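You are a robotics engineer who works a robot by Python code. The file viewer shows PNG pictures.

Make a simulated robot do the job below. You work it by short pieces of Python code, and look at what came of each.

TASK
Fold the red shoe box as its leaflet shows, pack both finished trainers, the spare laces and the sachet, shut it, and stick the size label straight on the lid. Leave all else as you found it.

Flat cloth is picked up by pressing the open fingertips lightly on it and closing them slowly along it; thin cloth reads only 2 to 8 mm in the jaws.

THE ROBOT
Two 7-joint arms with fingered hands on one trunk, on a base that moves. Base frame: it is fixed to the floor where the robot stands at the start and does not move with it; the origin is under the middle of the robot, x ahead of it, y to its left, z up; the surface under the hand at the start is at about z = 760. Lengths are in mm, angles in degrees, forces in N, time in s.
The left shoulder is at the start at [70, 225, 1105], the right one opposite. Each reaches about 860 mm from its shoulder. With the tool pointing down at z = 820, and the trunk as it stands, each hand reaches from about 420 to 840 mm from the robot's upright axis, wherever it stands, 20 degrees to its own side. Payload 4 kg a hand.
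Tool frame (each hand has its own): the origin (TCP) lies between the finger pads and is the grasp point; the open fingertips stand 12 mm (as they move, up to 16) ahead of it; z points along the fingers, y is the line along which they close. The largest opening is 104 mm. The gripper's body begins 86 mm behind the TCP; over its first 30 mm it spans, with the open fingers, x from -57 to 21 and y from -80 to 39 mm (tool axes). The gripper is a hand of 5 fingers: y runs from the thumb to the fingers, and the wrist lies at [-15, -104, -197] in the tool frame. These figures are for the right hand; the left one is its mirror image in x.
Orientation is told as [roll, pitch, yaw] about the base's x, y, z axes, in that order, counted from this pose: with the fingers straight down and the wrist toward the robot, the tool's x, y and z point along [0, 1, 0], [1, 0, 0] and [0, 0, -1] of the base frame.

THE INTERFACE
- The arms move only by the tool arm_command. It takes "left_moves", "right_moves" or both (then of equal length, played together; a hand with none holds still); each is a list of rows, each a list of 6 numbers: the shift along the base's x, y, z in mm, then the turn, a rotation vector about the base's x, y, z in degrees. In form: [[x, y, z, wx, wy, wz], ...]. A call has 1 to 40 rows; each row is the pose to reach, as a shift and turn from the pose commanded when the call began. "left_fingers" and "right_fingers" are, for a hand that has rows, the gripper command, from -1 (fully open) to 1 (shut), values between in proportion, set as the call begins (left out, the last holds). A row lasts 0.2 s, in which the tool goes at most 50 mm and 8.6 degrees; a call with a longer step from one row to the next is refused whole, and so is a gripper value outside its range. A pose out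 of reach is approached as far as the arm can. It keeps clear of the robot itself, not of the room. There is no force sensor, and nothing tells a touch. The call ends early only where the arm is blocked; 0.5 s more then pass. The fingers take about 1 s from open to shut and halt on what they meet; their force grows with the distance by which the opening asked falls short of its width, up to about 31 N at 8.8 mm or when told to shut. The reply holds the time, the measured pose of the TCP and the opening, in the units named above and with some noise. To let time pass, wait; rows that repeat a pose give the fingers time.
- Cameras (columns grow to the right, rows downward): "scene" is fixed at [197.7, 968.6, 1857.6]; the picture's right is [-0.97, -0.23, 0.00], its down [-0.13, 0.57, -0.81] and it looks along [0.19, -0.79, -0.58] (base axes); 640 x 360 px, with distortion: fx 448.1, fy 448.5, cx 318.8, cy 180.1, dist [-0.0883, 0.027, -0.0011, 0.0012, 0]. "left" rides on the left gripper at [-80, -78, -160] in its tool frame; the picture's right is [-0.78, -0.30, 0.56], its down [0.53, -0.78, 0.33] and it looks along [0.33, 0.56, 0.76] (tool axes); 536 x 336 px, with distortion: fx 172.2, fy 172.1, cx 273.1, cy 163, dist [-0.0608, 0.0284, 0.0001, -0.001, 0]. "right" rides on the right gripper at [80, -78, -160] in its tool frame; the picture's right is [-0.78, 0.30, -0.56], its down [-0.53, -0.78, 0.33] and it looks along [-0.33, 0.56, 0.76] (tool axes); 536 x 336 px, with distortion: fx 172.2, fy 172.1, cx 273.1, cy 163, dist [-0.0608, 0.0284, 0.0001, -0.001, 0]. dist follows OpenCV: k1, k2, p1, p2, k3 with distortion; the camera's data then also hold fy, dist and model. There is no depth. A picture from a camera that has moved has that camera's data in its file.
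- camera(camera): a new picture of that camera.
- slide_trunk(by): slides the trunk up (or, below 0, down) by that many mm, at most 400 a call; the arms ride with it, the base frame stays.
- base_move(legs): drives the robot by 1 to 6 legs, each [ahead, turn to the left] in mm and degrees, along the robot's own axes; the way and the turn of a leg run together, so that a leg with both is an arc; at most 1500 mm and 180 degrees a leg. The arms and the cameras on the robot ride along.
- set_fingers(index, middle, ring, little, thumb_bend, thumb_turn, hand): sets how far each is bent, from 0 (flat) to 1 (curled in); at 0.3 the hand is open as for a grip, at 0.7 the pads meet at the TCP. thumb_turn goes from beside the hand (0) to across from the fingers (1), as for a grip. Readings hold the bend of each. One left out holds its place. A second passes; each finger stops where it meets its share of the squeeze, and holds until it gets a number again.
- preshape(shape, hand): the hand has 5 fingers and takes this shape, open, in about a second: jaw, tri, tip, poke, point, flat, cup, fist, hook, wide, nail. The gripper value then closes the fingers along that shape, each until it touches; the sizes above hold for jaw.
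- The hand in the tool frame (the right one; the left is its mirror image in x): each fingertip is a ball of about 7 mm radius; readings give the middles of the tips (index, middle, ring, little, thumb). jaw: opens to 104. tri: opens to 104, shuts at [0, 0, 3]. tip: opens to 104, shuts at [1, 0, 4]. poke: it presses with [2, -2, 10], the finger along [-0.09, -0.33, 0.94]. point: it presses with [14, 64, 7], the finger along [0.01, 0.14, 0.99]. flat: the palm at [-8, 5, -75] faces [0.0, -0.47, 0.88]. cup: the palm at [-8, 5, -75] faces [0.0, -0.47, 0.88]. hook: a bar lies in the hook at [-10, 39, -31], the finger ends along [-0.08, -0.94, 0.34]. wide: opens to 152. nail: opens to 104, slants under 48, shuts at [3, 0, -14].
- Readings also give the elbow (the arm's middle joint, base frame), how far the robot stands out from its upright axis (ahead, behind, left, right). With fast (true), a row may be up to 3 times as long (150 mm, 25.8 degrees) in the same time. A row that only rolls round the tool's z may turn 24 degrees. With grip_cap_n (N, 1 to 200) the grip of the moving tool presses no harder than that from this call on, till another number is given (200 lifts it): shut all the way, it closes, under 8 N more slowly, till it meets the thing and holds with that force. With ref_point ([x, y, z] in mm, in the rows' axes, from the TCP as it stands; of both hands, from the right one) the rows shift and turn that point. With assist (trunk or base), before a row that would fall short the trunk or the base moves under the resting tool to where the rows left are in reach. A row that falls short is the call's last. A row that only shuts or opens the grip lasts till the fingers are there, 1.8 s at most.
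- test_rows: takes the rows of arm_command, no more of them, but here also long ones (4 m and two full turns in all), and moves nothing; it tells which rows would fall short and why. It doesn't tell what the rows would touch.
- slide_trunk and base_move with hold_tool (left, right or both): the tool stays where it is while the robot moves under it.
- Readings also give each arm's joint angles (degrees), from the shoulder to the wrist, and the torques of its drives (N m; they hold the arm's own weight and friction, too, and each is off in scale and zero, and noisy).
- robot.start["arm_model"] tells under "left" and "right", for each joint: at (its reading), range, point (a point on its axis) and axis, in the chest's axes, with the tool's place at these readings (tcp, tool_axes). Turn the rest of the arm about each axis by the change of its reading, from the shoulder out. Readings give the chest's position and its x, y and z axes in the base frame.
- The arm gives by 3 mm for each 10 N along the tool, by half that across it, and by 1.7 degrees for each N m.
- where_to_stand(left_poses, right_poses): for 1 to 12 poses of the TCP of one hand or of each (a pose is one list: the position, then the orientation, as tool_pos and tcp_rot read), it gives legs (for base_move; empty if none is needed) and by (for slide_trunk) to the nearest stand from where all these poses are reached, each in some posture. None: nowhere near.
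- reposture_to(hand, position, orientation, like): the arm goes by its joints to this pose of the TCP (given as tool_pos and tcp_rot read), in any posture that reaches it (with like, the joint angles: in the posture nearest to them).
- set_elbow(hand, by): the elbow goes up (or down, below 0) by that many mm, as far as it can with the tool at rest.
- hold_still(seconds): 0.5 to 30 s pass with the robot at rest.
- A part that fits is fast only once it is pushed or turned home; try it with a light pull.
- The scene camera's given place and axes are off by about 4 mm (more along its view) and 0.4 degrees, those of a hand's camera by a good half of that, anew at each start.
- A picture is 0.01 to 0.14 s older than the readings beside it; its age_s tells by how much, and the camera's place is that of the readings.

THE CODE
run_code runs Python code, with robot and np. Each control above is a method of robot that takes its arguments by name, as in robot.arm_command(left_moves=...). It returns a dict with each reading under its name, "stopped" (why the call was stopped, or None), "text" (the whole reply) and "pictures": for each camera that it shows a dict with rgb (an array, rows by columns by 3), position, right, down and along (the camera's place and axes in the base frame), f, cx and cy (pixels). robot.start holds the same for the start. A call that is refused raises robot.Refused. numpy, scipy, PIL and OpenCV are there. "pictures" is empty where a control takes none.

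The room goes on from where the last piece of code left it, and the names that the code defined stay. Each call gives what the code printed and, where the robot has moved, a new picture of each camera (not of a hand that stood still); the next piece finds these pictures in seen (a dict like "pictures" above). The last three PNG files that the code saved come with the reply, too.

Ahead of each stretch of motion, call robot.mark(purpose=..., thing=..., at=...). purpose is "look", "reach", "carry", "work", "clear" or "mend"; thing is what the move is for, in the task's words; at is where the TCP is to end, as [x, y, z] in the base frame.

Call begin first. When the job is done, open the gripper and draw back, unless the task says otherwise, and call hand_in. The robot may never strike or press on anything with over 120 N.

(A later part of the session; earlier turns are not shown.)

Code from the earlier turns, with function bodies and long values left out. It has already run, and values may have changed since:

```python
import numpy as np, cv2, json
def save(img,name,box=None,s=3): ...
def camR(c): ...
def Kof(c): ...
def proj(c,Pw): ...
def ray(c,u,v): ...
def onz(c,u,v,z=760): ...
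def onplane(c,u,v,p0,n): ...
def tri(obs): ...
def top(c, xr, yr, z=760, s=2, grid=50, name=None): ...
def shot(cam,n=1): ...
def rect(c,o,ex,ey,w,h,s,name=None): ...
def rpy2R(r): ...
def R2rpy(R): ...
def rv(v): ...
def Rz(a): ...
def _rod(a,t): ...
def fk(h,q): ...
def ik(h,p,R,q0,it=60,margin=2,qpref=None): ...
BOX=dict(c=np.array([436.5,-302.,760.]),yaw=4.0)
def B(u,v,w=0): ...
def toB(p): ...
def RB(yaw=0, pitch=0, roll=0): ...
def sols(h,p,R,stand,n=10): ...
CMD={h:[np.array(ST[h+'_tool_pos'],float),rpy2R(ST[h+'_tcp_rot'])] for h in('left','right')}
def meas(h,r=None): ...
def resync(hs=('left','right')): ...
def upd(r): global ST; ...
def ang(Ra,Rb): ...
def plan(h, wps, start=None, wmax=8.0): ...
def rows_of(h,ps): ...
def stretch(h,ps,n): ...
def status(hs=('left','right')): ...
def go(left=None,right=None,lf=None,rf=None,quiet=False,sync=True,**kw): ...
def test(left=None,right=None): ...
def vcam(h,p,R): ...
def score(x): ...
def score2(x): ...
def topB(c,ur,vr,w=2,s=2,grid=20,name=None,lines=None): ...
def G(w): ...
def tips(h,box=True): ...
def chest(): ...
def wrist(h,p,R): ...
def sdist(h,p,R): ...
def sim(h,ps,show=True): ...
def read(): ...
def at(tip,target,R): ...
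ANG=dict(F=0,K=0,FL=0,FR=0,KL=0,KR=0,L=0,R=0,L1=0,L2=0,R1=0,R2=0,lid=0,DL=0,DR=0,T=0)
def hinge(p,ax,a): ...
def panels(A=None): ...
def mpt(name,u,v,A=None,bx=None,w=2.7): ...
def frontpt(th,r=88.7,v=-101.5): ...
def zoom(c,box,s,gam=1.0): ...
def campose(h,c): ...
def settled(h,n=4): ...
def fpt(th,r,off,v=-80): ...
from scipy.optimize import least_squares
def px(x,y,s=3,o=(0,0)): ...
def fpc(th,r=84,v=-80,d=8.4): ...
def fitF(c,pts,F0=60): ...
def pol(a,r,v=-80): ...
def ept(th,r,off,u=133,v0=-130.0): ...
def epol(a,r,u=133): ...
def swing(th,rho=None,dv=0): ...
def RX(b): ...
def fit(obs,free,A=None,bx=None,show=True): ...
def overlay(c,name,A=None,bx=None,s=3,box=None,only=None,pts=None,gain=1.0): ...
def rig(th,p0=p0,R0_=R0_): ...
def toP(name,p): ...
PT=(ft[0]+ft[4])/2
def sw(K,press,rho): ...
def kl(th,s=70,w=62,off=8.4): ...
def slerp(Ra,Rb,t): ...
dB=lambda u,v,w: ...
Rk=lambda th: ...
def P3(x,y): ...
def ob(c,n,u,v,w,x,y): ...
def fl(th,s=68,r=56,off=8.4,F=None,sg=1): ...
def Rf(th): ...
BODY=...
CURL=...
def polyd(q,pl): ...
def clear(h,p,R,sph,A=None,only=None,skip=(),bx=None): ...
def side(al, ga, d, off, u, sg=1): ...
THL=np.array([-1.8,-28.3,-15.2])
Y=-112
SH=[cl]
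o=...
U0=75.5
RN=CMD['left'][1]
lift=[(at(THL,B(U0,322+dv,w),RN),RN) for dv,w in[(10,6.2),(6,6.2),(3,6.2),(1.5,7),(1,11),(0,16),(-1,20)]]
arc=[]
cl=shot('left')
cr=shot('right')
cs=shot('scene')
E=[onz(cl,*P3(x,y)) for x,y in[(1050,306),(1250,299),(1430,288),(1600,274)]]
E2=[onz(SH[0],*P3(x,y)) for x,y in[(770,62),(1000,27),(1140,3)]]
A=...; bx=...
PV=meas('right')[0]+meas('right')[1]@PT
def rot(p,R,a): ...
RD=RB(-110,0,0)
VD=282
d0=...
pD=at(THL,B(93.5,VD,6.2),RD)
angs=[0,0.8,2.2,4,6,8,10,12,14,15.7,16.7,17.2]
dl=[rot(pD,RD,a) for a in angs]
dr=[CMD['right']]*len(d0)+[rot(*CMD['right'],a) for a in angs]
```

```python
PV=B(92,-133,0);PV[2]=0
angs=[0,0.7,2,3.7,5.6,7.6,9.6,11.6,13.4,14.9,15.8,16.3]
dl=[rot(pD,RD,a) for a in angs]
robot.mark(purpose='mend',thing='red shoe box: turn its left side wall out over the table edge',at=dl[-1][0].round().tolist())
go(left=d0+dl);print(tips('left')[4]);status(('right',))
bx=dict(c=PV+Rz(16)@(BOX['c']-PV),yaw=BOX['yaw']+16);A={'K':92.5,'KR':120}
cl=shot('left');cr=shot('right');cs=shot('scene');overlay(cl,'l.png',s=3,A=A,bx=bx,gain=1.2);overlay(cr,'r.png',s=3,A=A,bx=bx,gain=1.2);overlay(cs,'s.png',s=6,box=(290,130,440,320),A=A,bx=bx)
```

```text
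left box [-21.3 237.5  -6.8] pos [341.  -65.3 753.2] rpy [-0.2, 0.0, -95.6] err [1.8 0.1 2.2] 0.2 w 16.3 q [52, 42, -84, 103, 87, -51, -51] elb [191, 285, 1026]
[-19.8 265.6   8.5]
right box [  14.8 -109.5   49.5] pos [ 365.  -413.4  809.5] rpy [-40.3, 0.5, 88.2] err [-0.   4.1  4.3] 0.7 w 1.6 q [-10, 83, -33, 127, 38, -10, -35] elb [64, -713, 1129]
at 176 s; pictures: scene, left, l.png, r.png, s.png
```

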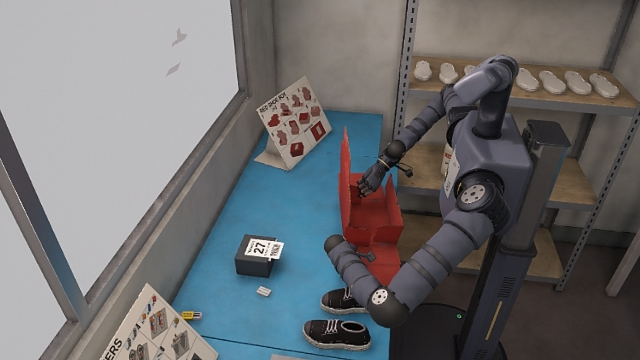

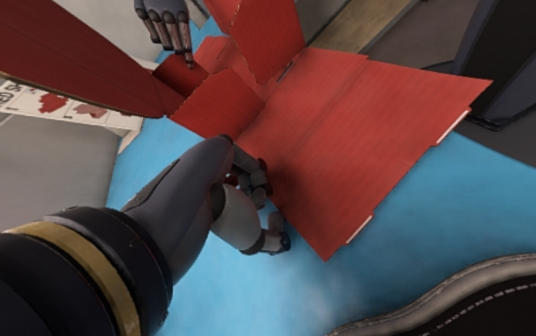

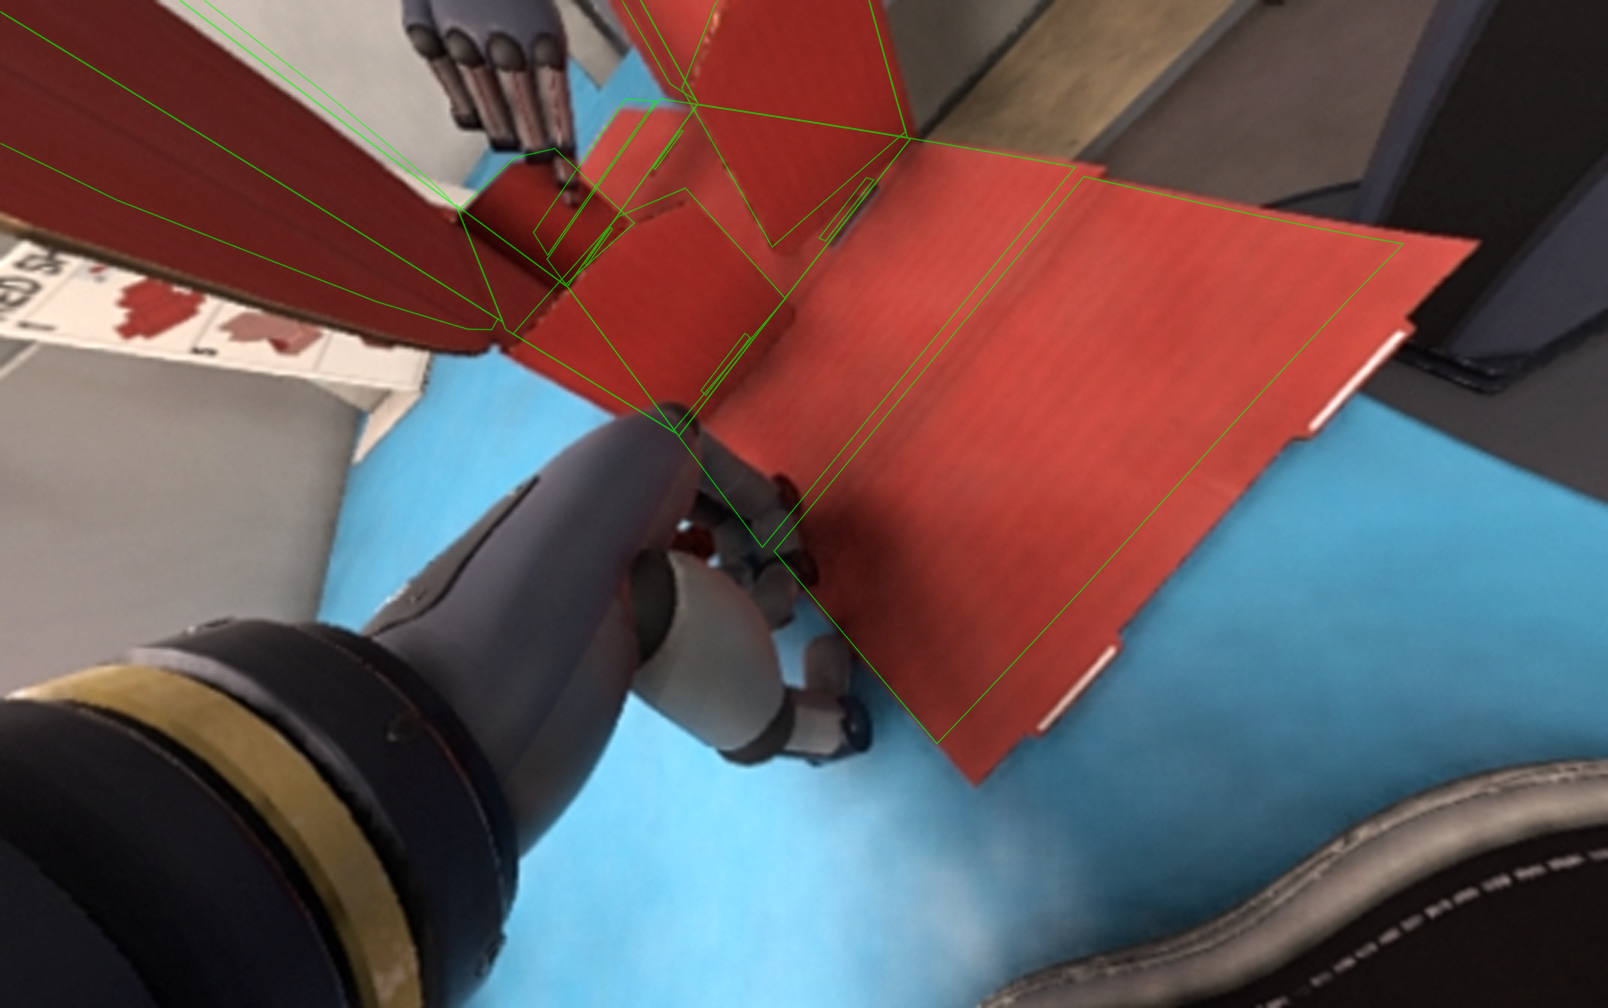

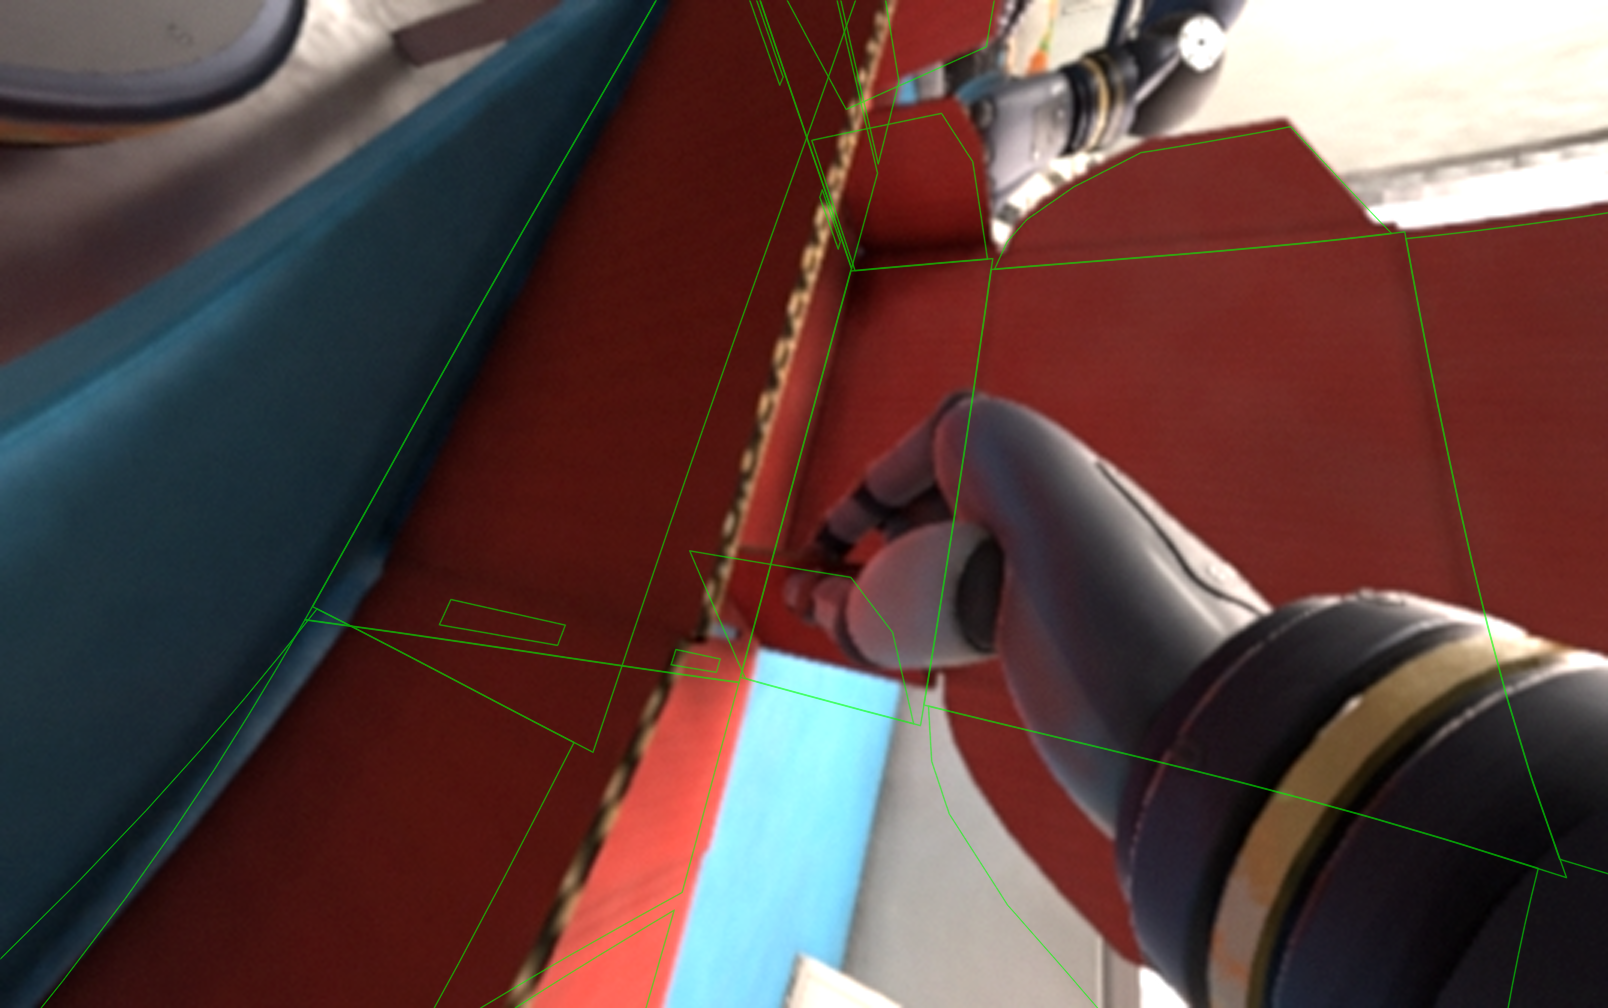

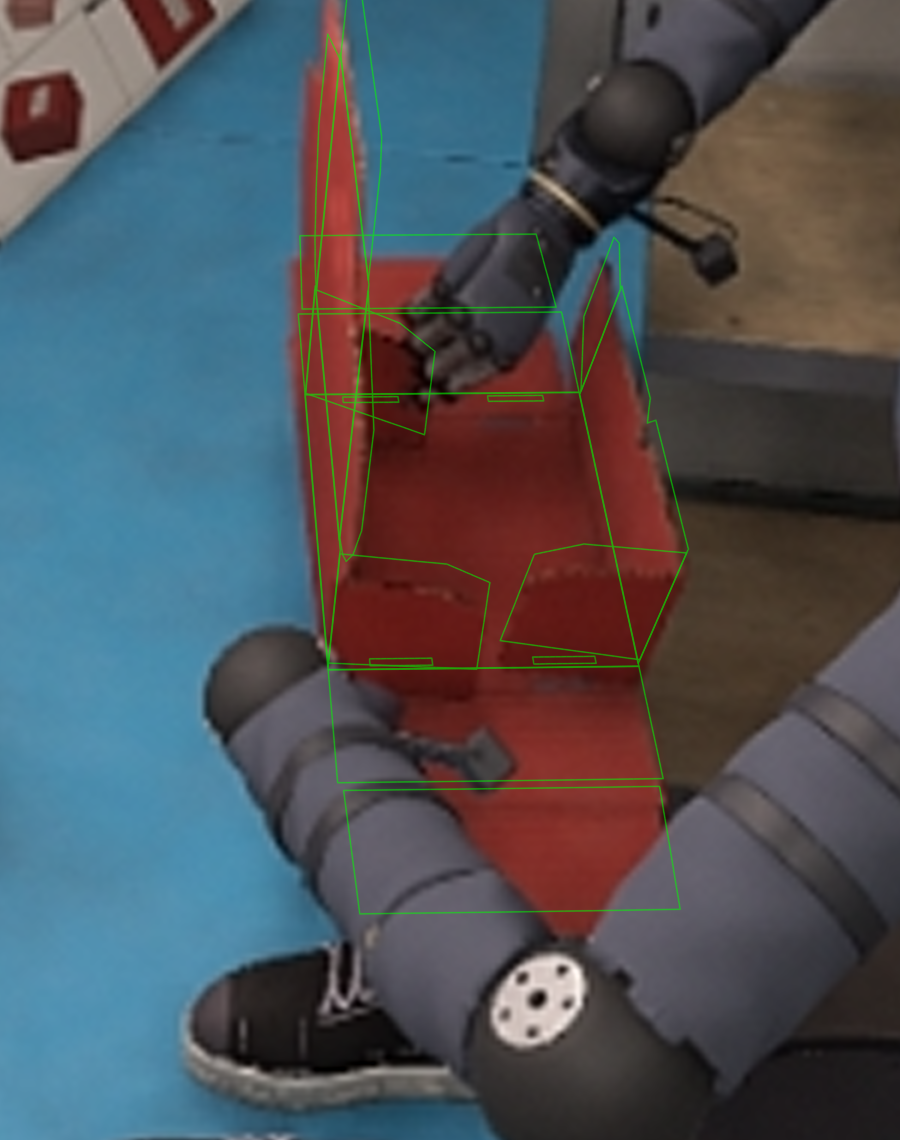

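```python
SH.append(cl)
o=[ob(cl,'L2',-86,322,1.4,1480,241),ob(cl,'L2',86,322,1.4,976,788),ob(cl,'L',-92,225,1.4,1105,165),ob(cl,'base',-92,133,1.4,916,139),ob(cl,'L2',-30,322,1.4,1292,438),ob(cl,'L2',30,322,1.4,1118,632),ob(cl,'K',183,130.5,1.4,499,346),ob(cl,'KL',97,218,1.4,793,315)]
A,bx=fit(o,['u','v','yaw','K','KL'],A={'K':92},bx=bx)
BOX.update(c=bx['c'].copy(),yaw=bx['yaw']);ANG.update(K=92,KR=108,lid=0)
print(B(-86,322).round(1),[onz(cl,*P3(x,y)).round().tolist() for x,y in[(1365,394),(1480,445),(1600,500)]])
print([onz(cl,*P3(x,y),772).round().tolist() for x,y in[(1000,998),(1200,930),(1400,805),(1590,762)]])
overlay(cl,'l.png',s=3,gain=1.2);overlay(cr,'r.png',s=3,gain=1.2)
print(toB(meas('right')[0]))
```

```text
{'u': 4.7, 'v': 12.8, 'yaw': 1.2, 'K': 91.5, 'KL': 85.2} c [ 321.3 -319.2  760. ] yaw 15.2 res [-0.4  1.3  0.8 -1.3 -1.3  2.2  2.3  1.7 -0.7  1.   1.8 -1.7  2.1  1.4
  1.3 -1.7]
[154.  -30.9 760. ] [[190.0, -16.0, 760.0], [188.0, 4.0, 760.0], [187.0, 20.0, 760.0]]
[[334.0, 51.0, 772.0], [290.0, 52.0, 772.0], [249.0, 46.0, 772.0], [226.0, 48.0, 772.0]]
[  17.44600183 -102.39084414   49.5       ]
at 176 s; pictures: l.png, r.png
```

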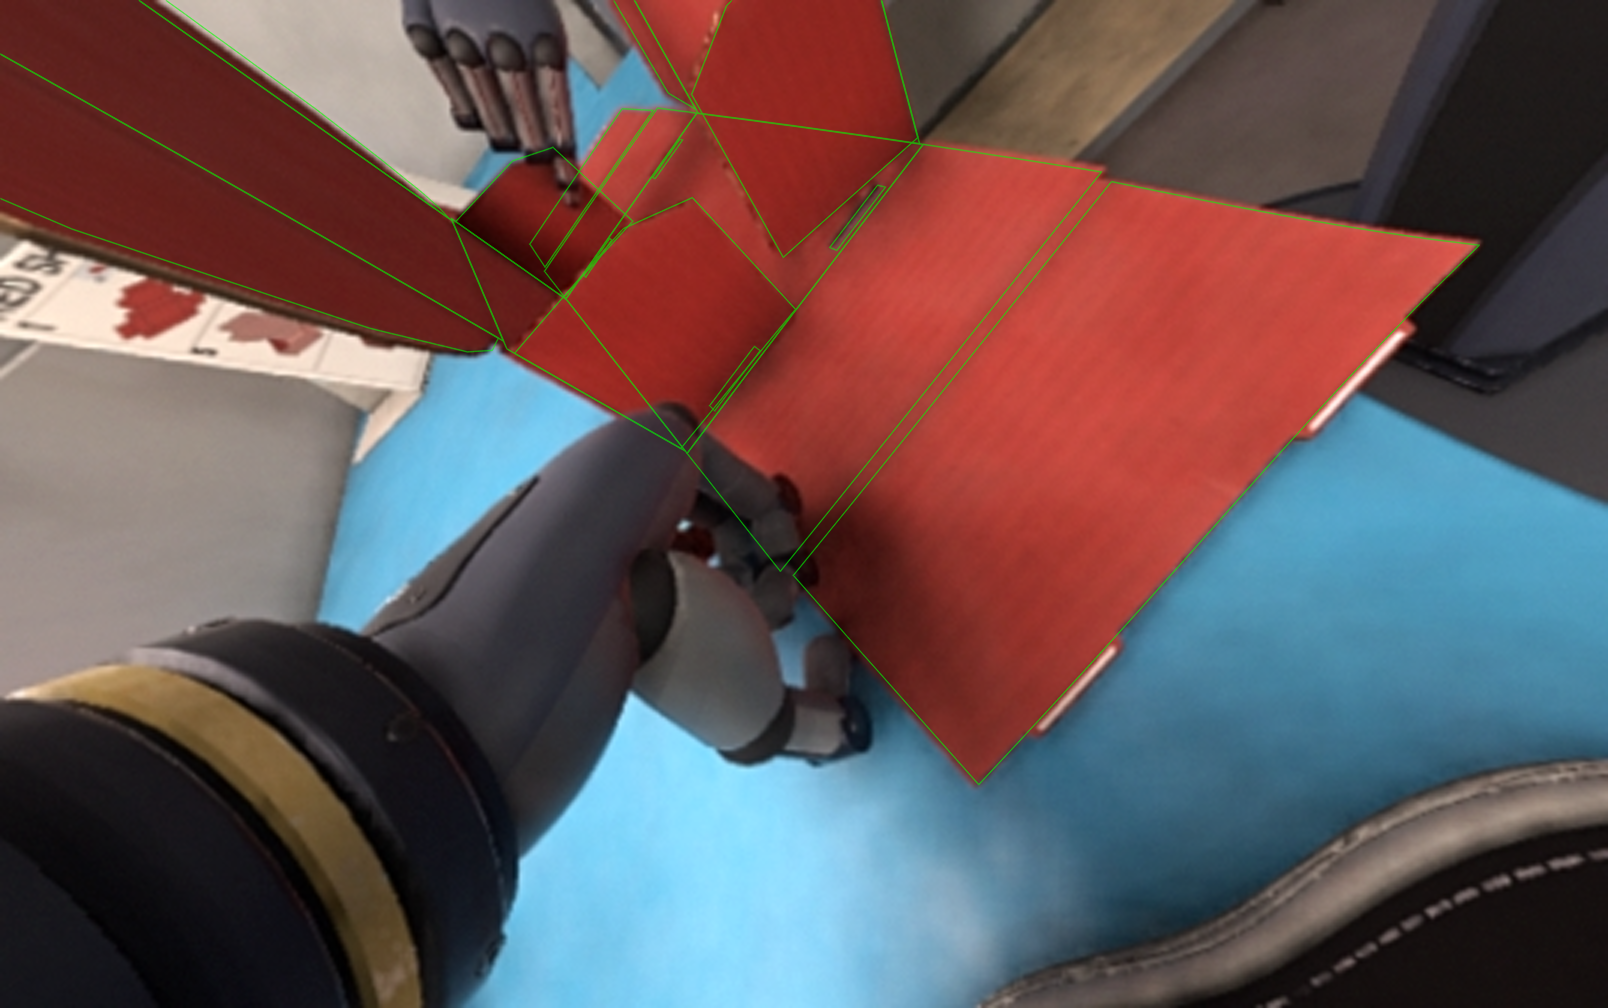

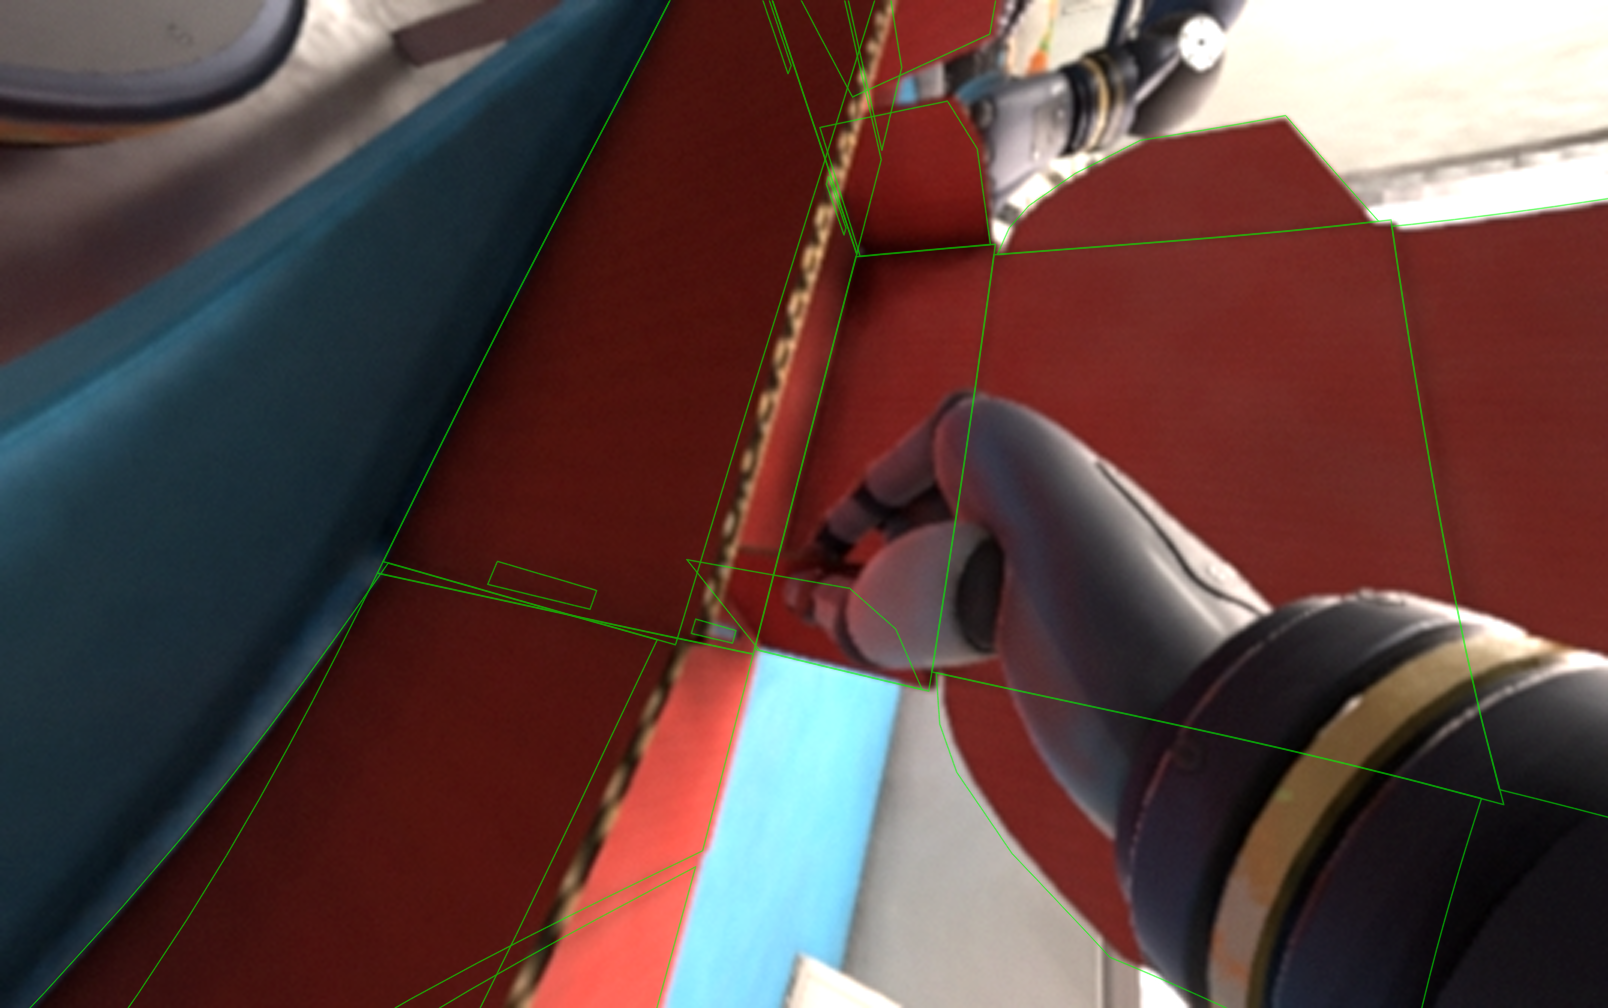

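```python
RU=RB(-90,18,0);UU=-75
w=[(at(THL,B(98,272,28),RB(-108,2,0)),RB(-108,2,0),22),(at(THL,B(-30,308,38),RB(-95,12,0)),RB(-95,12,0),45),(at(THL,B(UU,340,24),RU),RU,35),(at(THL,B(UU,341,-4),RU),RU,28),(at(THL,B(UU,333,-11),RU),RU,15),(at(THL,B(UU,306,-11),RU),RU,14)]
p7=plan('left',w)
_=sim('left',p7);r=test(left=p7)
if 'every row is in reach' in r['text']:
    robot.mark(purpose='reach',thing='red shoe box: left side wall',at=p7[-1][0].round().tolist())
    go(left=p7);print(tips('left'))
    cl=shot('left');overlay(cl,'l.png',s=3,gain=1.3)
```

```text
(428, 0, [52, 43, -83, 104, 88, -50, -50], [188, 289, 1030])
(423, 0, [53, 45, -82, 105, 89, -50, -49], [185, 294, 1035])
(380, 0, [49, 51, -82, 115, 83, -43, -42], [153, 318, 1038])
(340, 0, [44, 57, -83, 123, 75, -36, -34], [119, 338, 1043])
(304, 0, [37, 63, -83, 131, 64, -29, -24], [84, 354, 1050])
(295, 0, [32, 68, -84, 133, 60, -21, -24], [57, 365, 1061])
(291, 0, [26, 72, -85, 133, 56, -12, -25], [34, 373, 1074])
(303, 0, [26, 71, -87, 131, 56, -11, -27], [37, 370, 1067])
(315, 0, [26, 69, -89, 128, 57, -9, -28], [40, 368, 1061])
(321, 0, [24, 67, -86, 127, 55, -10, -27], [41, 362, 1049])
(321, 0, [21, 65, -82, 127, 51, -13, -23], [39, 356, 1034])
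(322, 0, [18, 62, -79, 127, 48, -16, -20], [39, 348, 1020])
(322, 0, [18, 62, -79, 127, 48, -16, -20], [39, 348, 1020])
every row is in reach
left fingertips at the last pose, as now bent (base frame): [[167.0, -48.0, 781.0], [183.0, -54.0, 788.0], [197.0, -44.0, 794.0], [207.0, -38.0, 801.0], [171.0, -44.0, 750.0]]
left box [-74.8 272.9 -17.6] pos [177.6 -75.4 742.4] rpy [-0.1, -18.1, -74.5] err [-1.6 -1.5 -0.9] 0.3 w 16.4 q [17, 62, -78, 127, 48, -16, -20] elb [36, 347, 1016]
[[-80.3 301.2  19.1]
 [-65.5 290.8  25.8]
 [-50.  296.4  33.2]
 [-39.5 299.9  38.9]
 [-77.4 304.4 -12.4]]
at 179 s; pictures: scene, left, l.png
```

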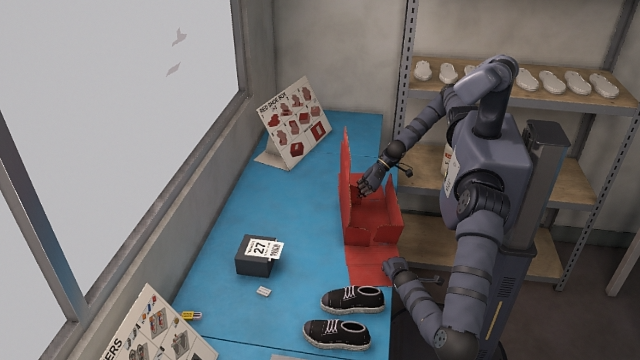

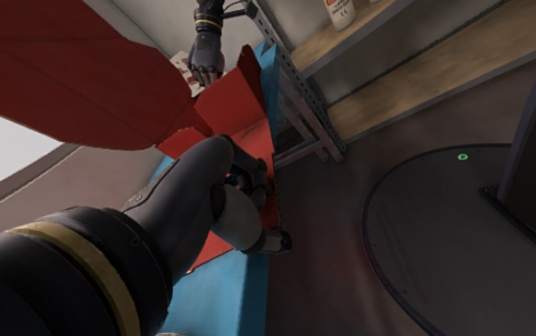

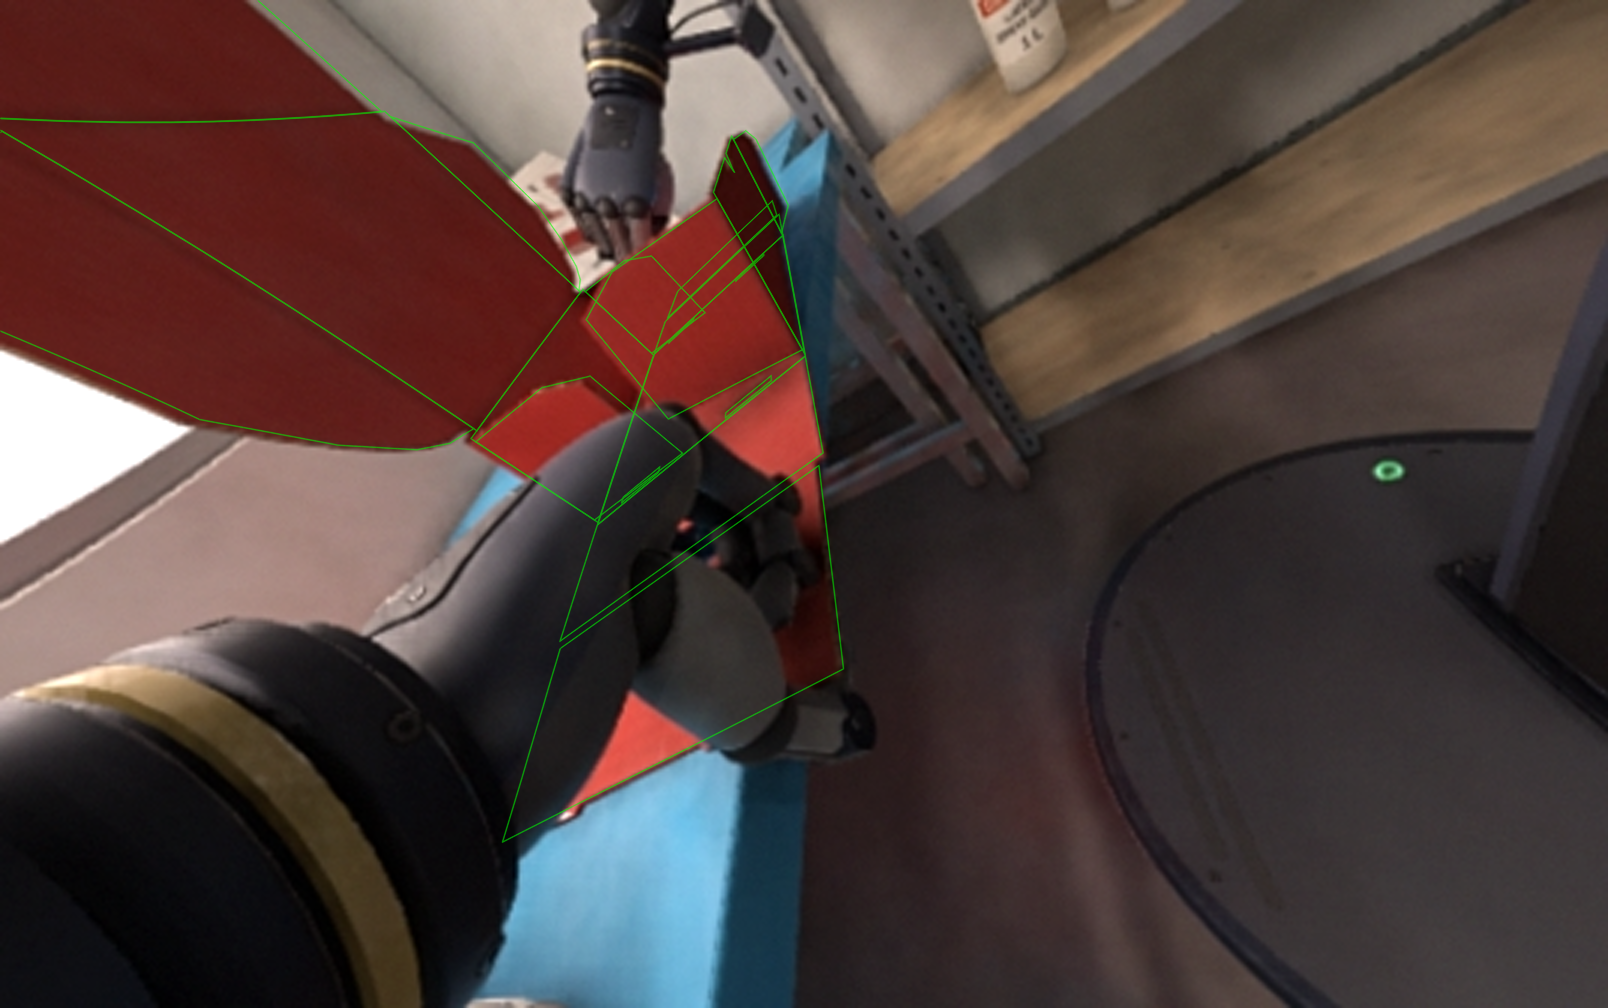

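```python
seq=[(0.7,.7,75,-74,18),(3,3,75,-73,18),(6.5,6.5,75,-72,18),(11,11,75,-70,18),(16,16,75,-65,18),(21,21,75,-55,17),(26,26,75,-43,16),(31,31,75,-31,15),(36,36,75,-19,14),(41,41,75,-10,13)]
arc=[(at(THL,side(al,ga,d,8.4,u),RB(-90,pt,0)),RB(-90,pt,0)) for al,ga,d,u,pt in seq]
robot.mark(purpose='work',thing='red shoe box: left side wall up',at=arc[-1][0].round().tolist())
go(left=arc);print(tips('left')[4]);status(('right',))
A={'L':41,'L1':20.5,'L2':20.5}
cl=shot('left');cr=shot('right');cs=shot('scene');overlay(cl,'l.png',s=3,A=A,gain=1.3);overlay(cr,'r.png',s=3,A=A,gain=1.2);overlay(cs,'s.png',s=6,box=(310,130,460,320),A=A)
```

```text
left box [ -8.6 192.2 132.3] pos [ 262.7 -135.9  892.3] rpy [-0.1, -13.3, -74.8] err [-0.4 -0.8  0.6] 0.3 w 16.8 q [40, 46, -66, 137, 56, -53, 1] elb [150, 303, 1003]
[-10.9 223.1 140.1]
right box [  17.9 -102.3   49.6] pos [ 365.4 -413.2  809.6] rpy [-40.3, 0.7, 88.3] err [1.7 4.1 4.4] 0.6 w 1.6 q [-10, 83, -33, 127, 38, -10, -35] elb [63, -713, 1128]
at 182 s; pictures: scene, left, l.png, r.png, s.png
```

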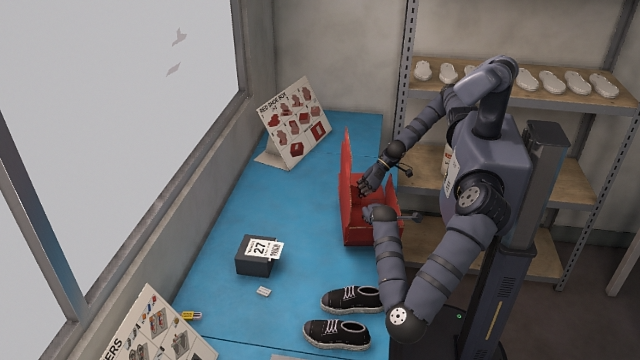

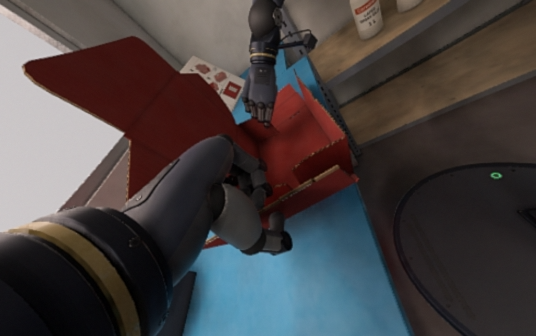

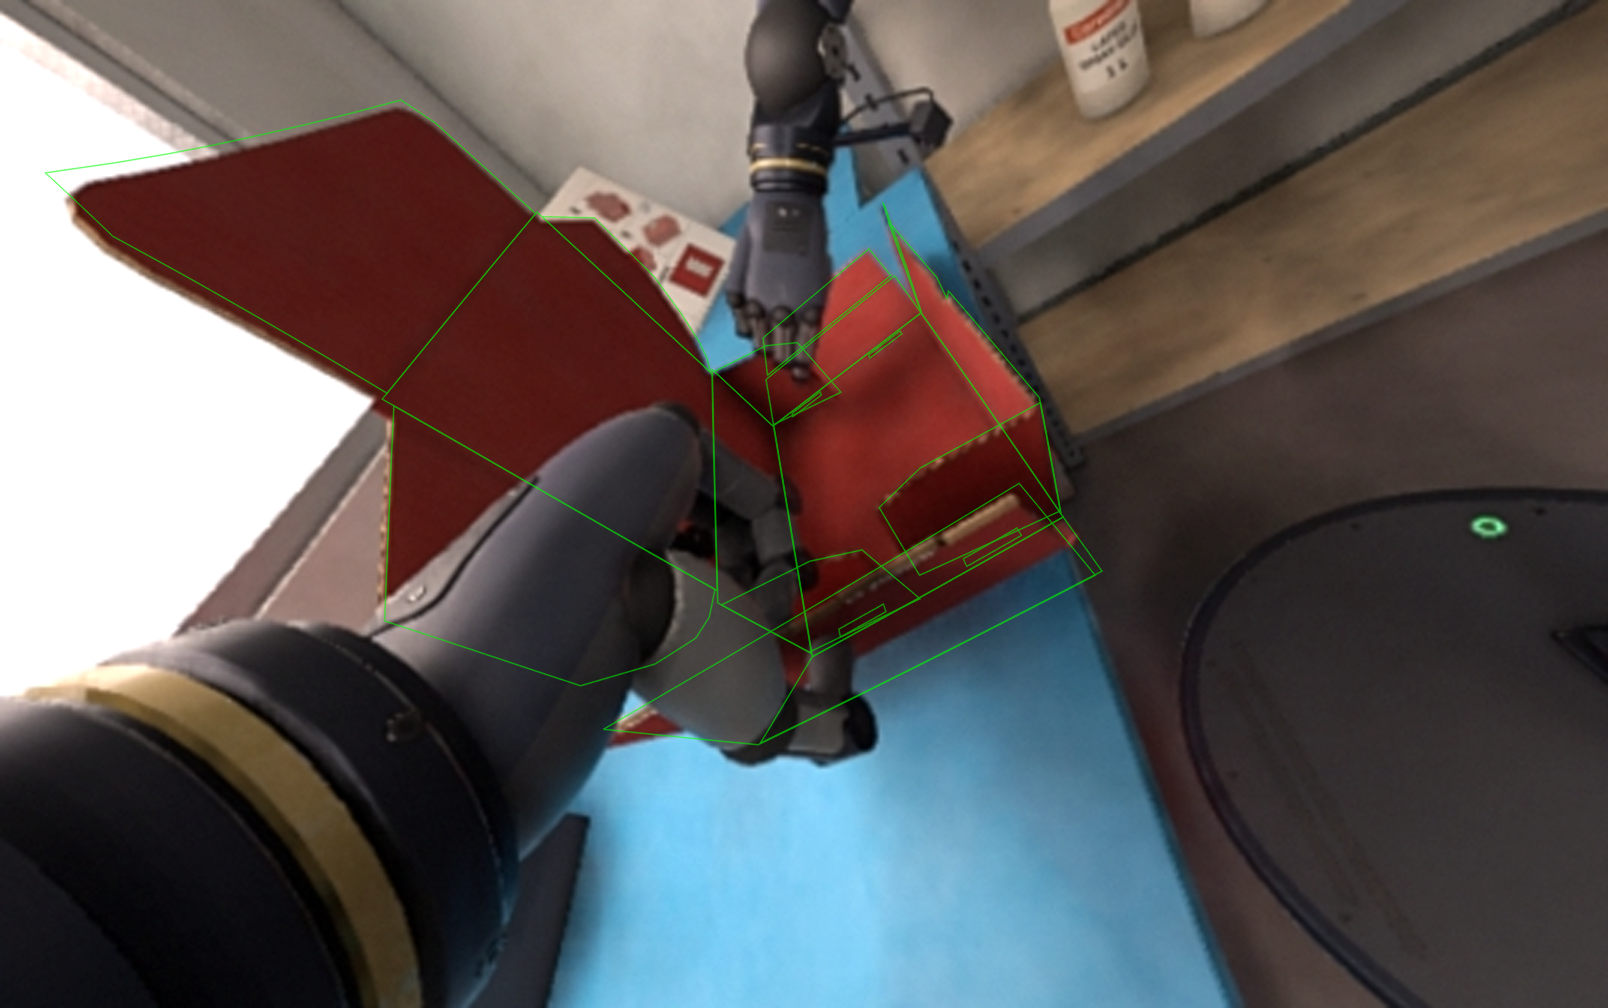

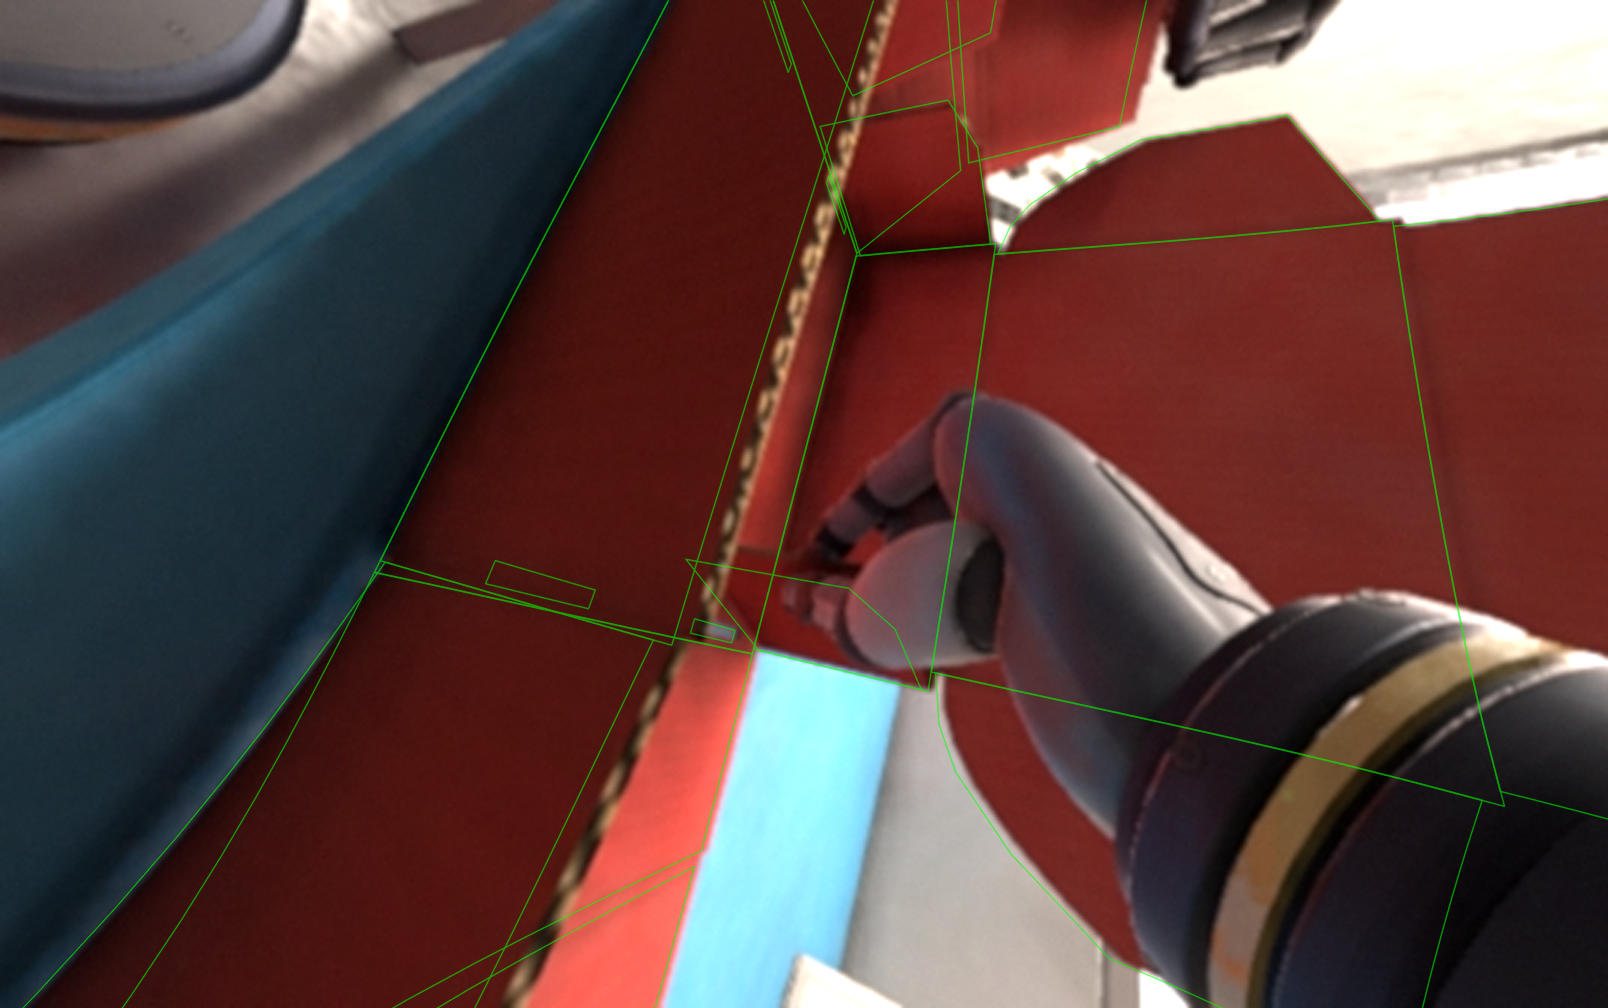

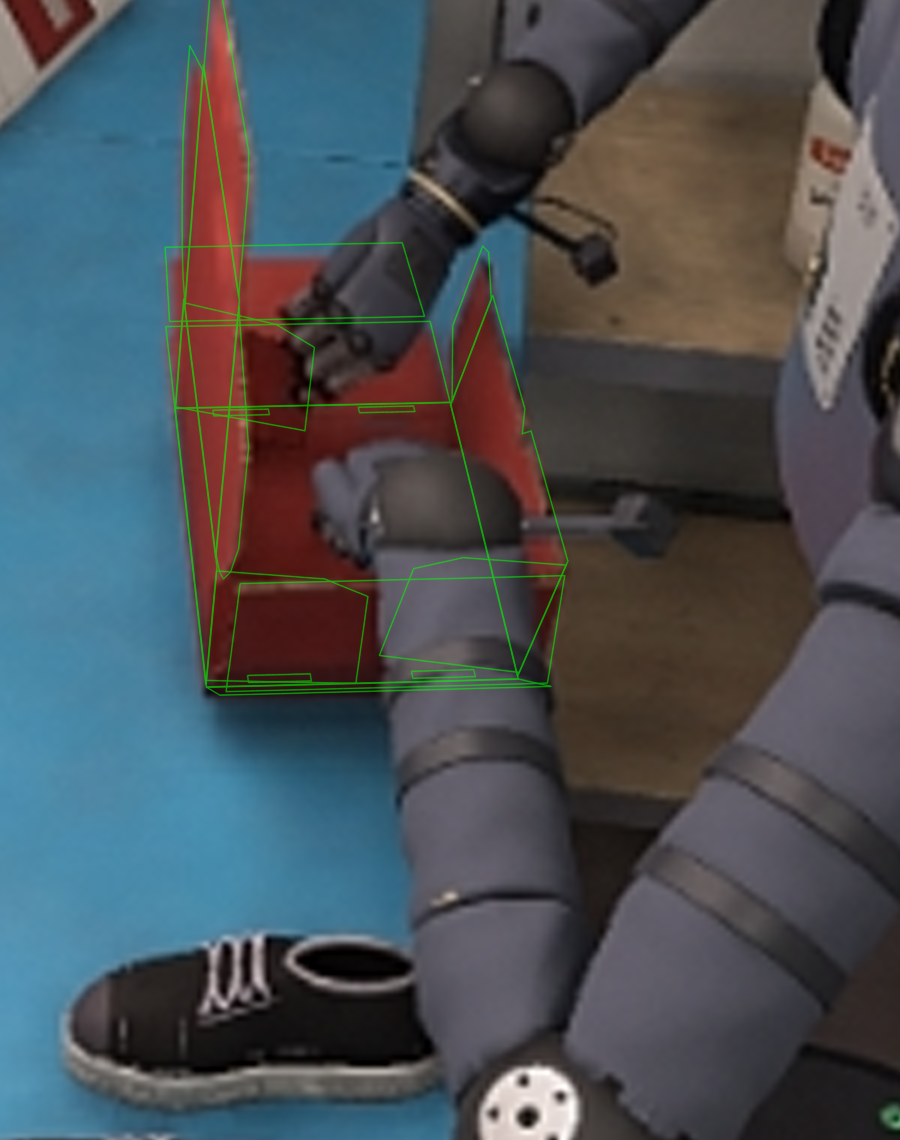

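```python
def fitS(obs,side_='L',x0=(50,20),extra=()):
    def f(x):
        A={side_:x[0],side_+'1':x[1]/2,side_+'2':x[1]/2};o=[]
        for c,n,u,v,w,a,b in obs: o+=list(proj(c,mpt(n,u,v,A,w=w))-[a,b])
        return np.array(o)
    s=least_squares(f,x0);print(s.x.round(1),s.fun.round(1));return {side_:s.x[0],side_+'1':s.x[1]/2,side_+'2':s.x[1]/2}
A=fitS([ob(cl,'L',-92,225,1.4,1077,541),ob(cl,'L2',-67,325,1.4,1017,497),ob(cl,'L2',-30,325,1.4,945,535),ob(cr,'L2',86,322,1.4,1136,119)])
M=panels(A)['L2'][0];print((np.linalg.inv(M)@np.r_[tips('left')[4],1]).round(1))
overlay(cl,'l.png',s=6,A=A,gain=1.5,box=(190,100,400,270))
```

```text
[38.7 45.8] [  9.9  12.4 -21.    6.4 -32.8  15.2  -7.1   3.1]
[-10.9 308.1  -6.7   1. ]
at 182 s; pictures: l.png
```

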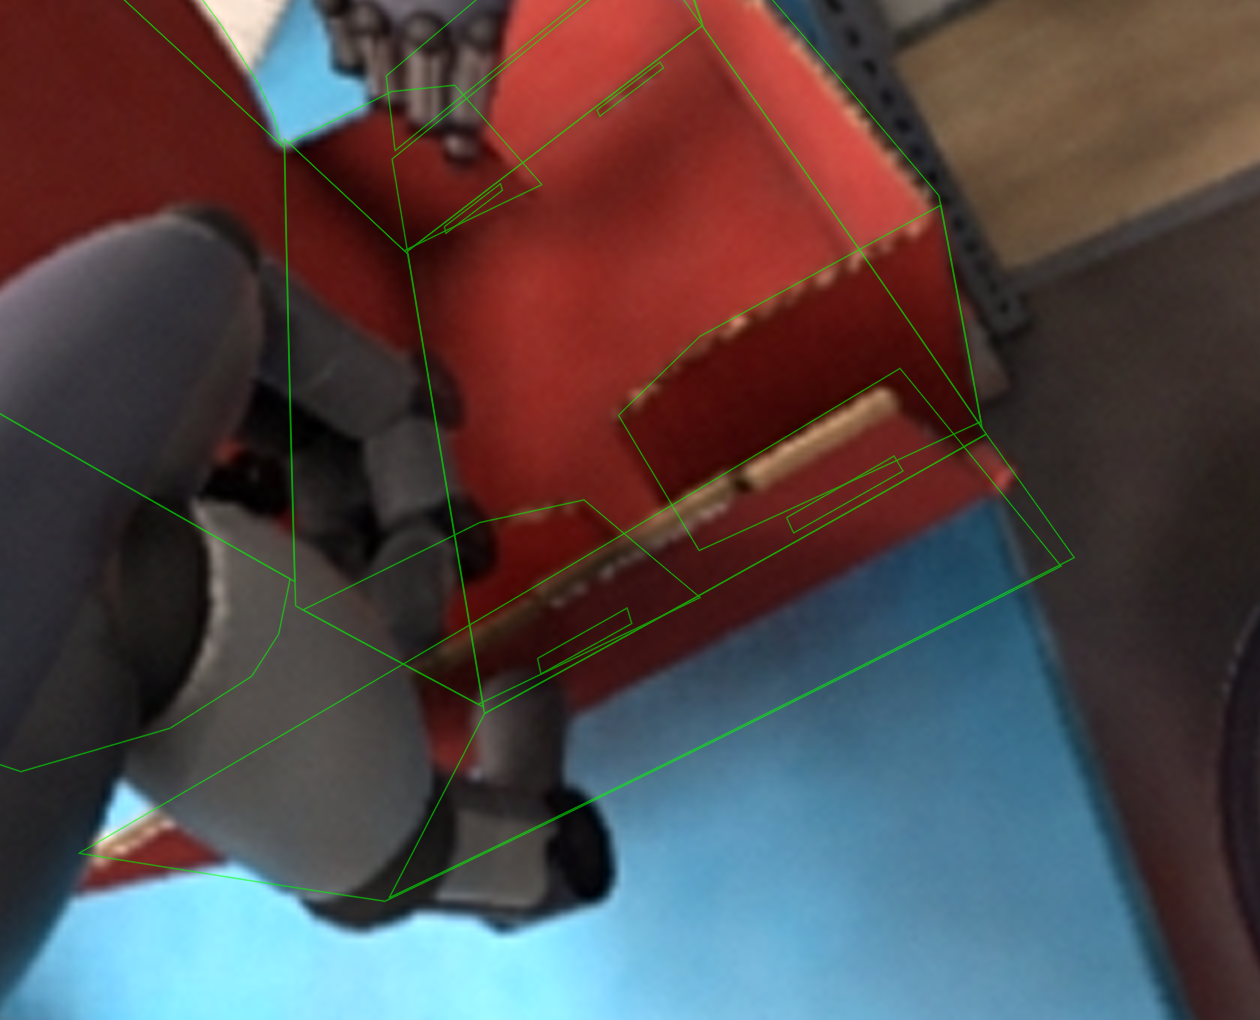

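```python
A=fitS([ob(cl,'L',-92,225,1.4,1077,538),ob(cl,'L2',-86,322,1.4,1017,499),ob(cl,'L2',-67,322,1.4,942,541),ob(cr,'L2',86,322,1.4,1136,119)])
M=panels(A)['L2'][0];print((np.linalg.inv(M)@np.r_[tips('left')[4],1]).round(1), toB(mpt('L2',86,322,A)).round(1))
overlay(cl,'l.png',s=6,A=A,gain=1.5,box=(190,100,400,270))
```

```text
[51.5 17.3] [ 0.3 -1.   2.3 -2.2  5.  -2.9 -1.7 -1.2]
[-10.9 299.1  -4.2   1. ] [ 86.  225.  163.9]
at 182 s; pictures: l.png
```

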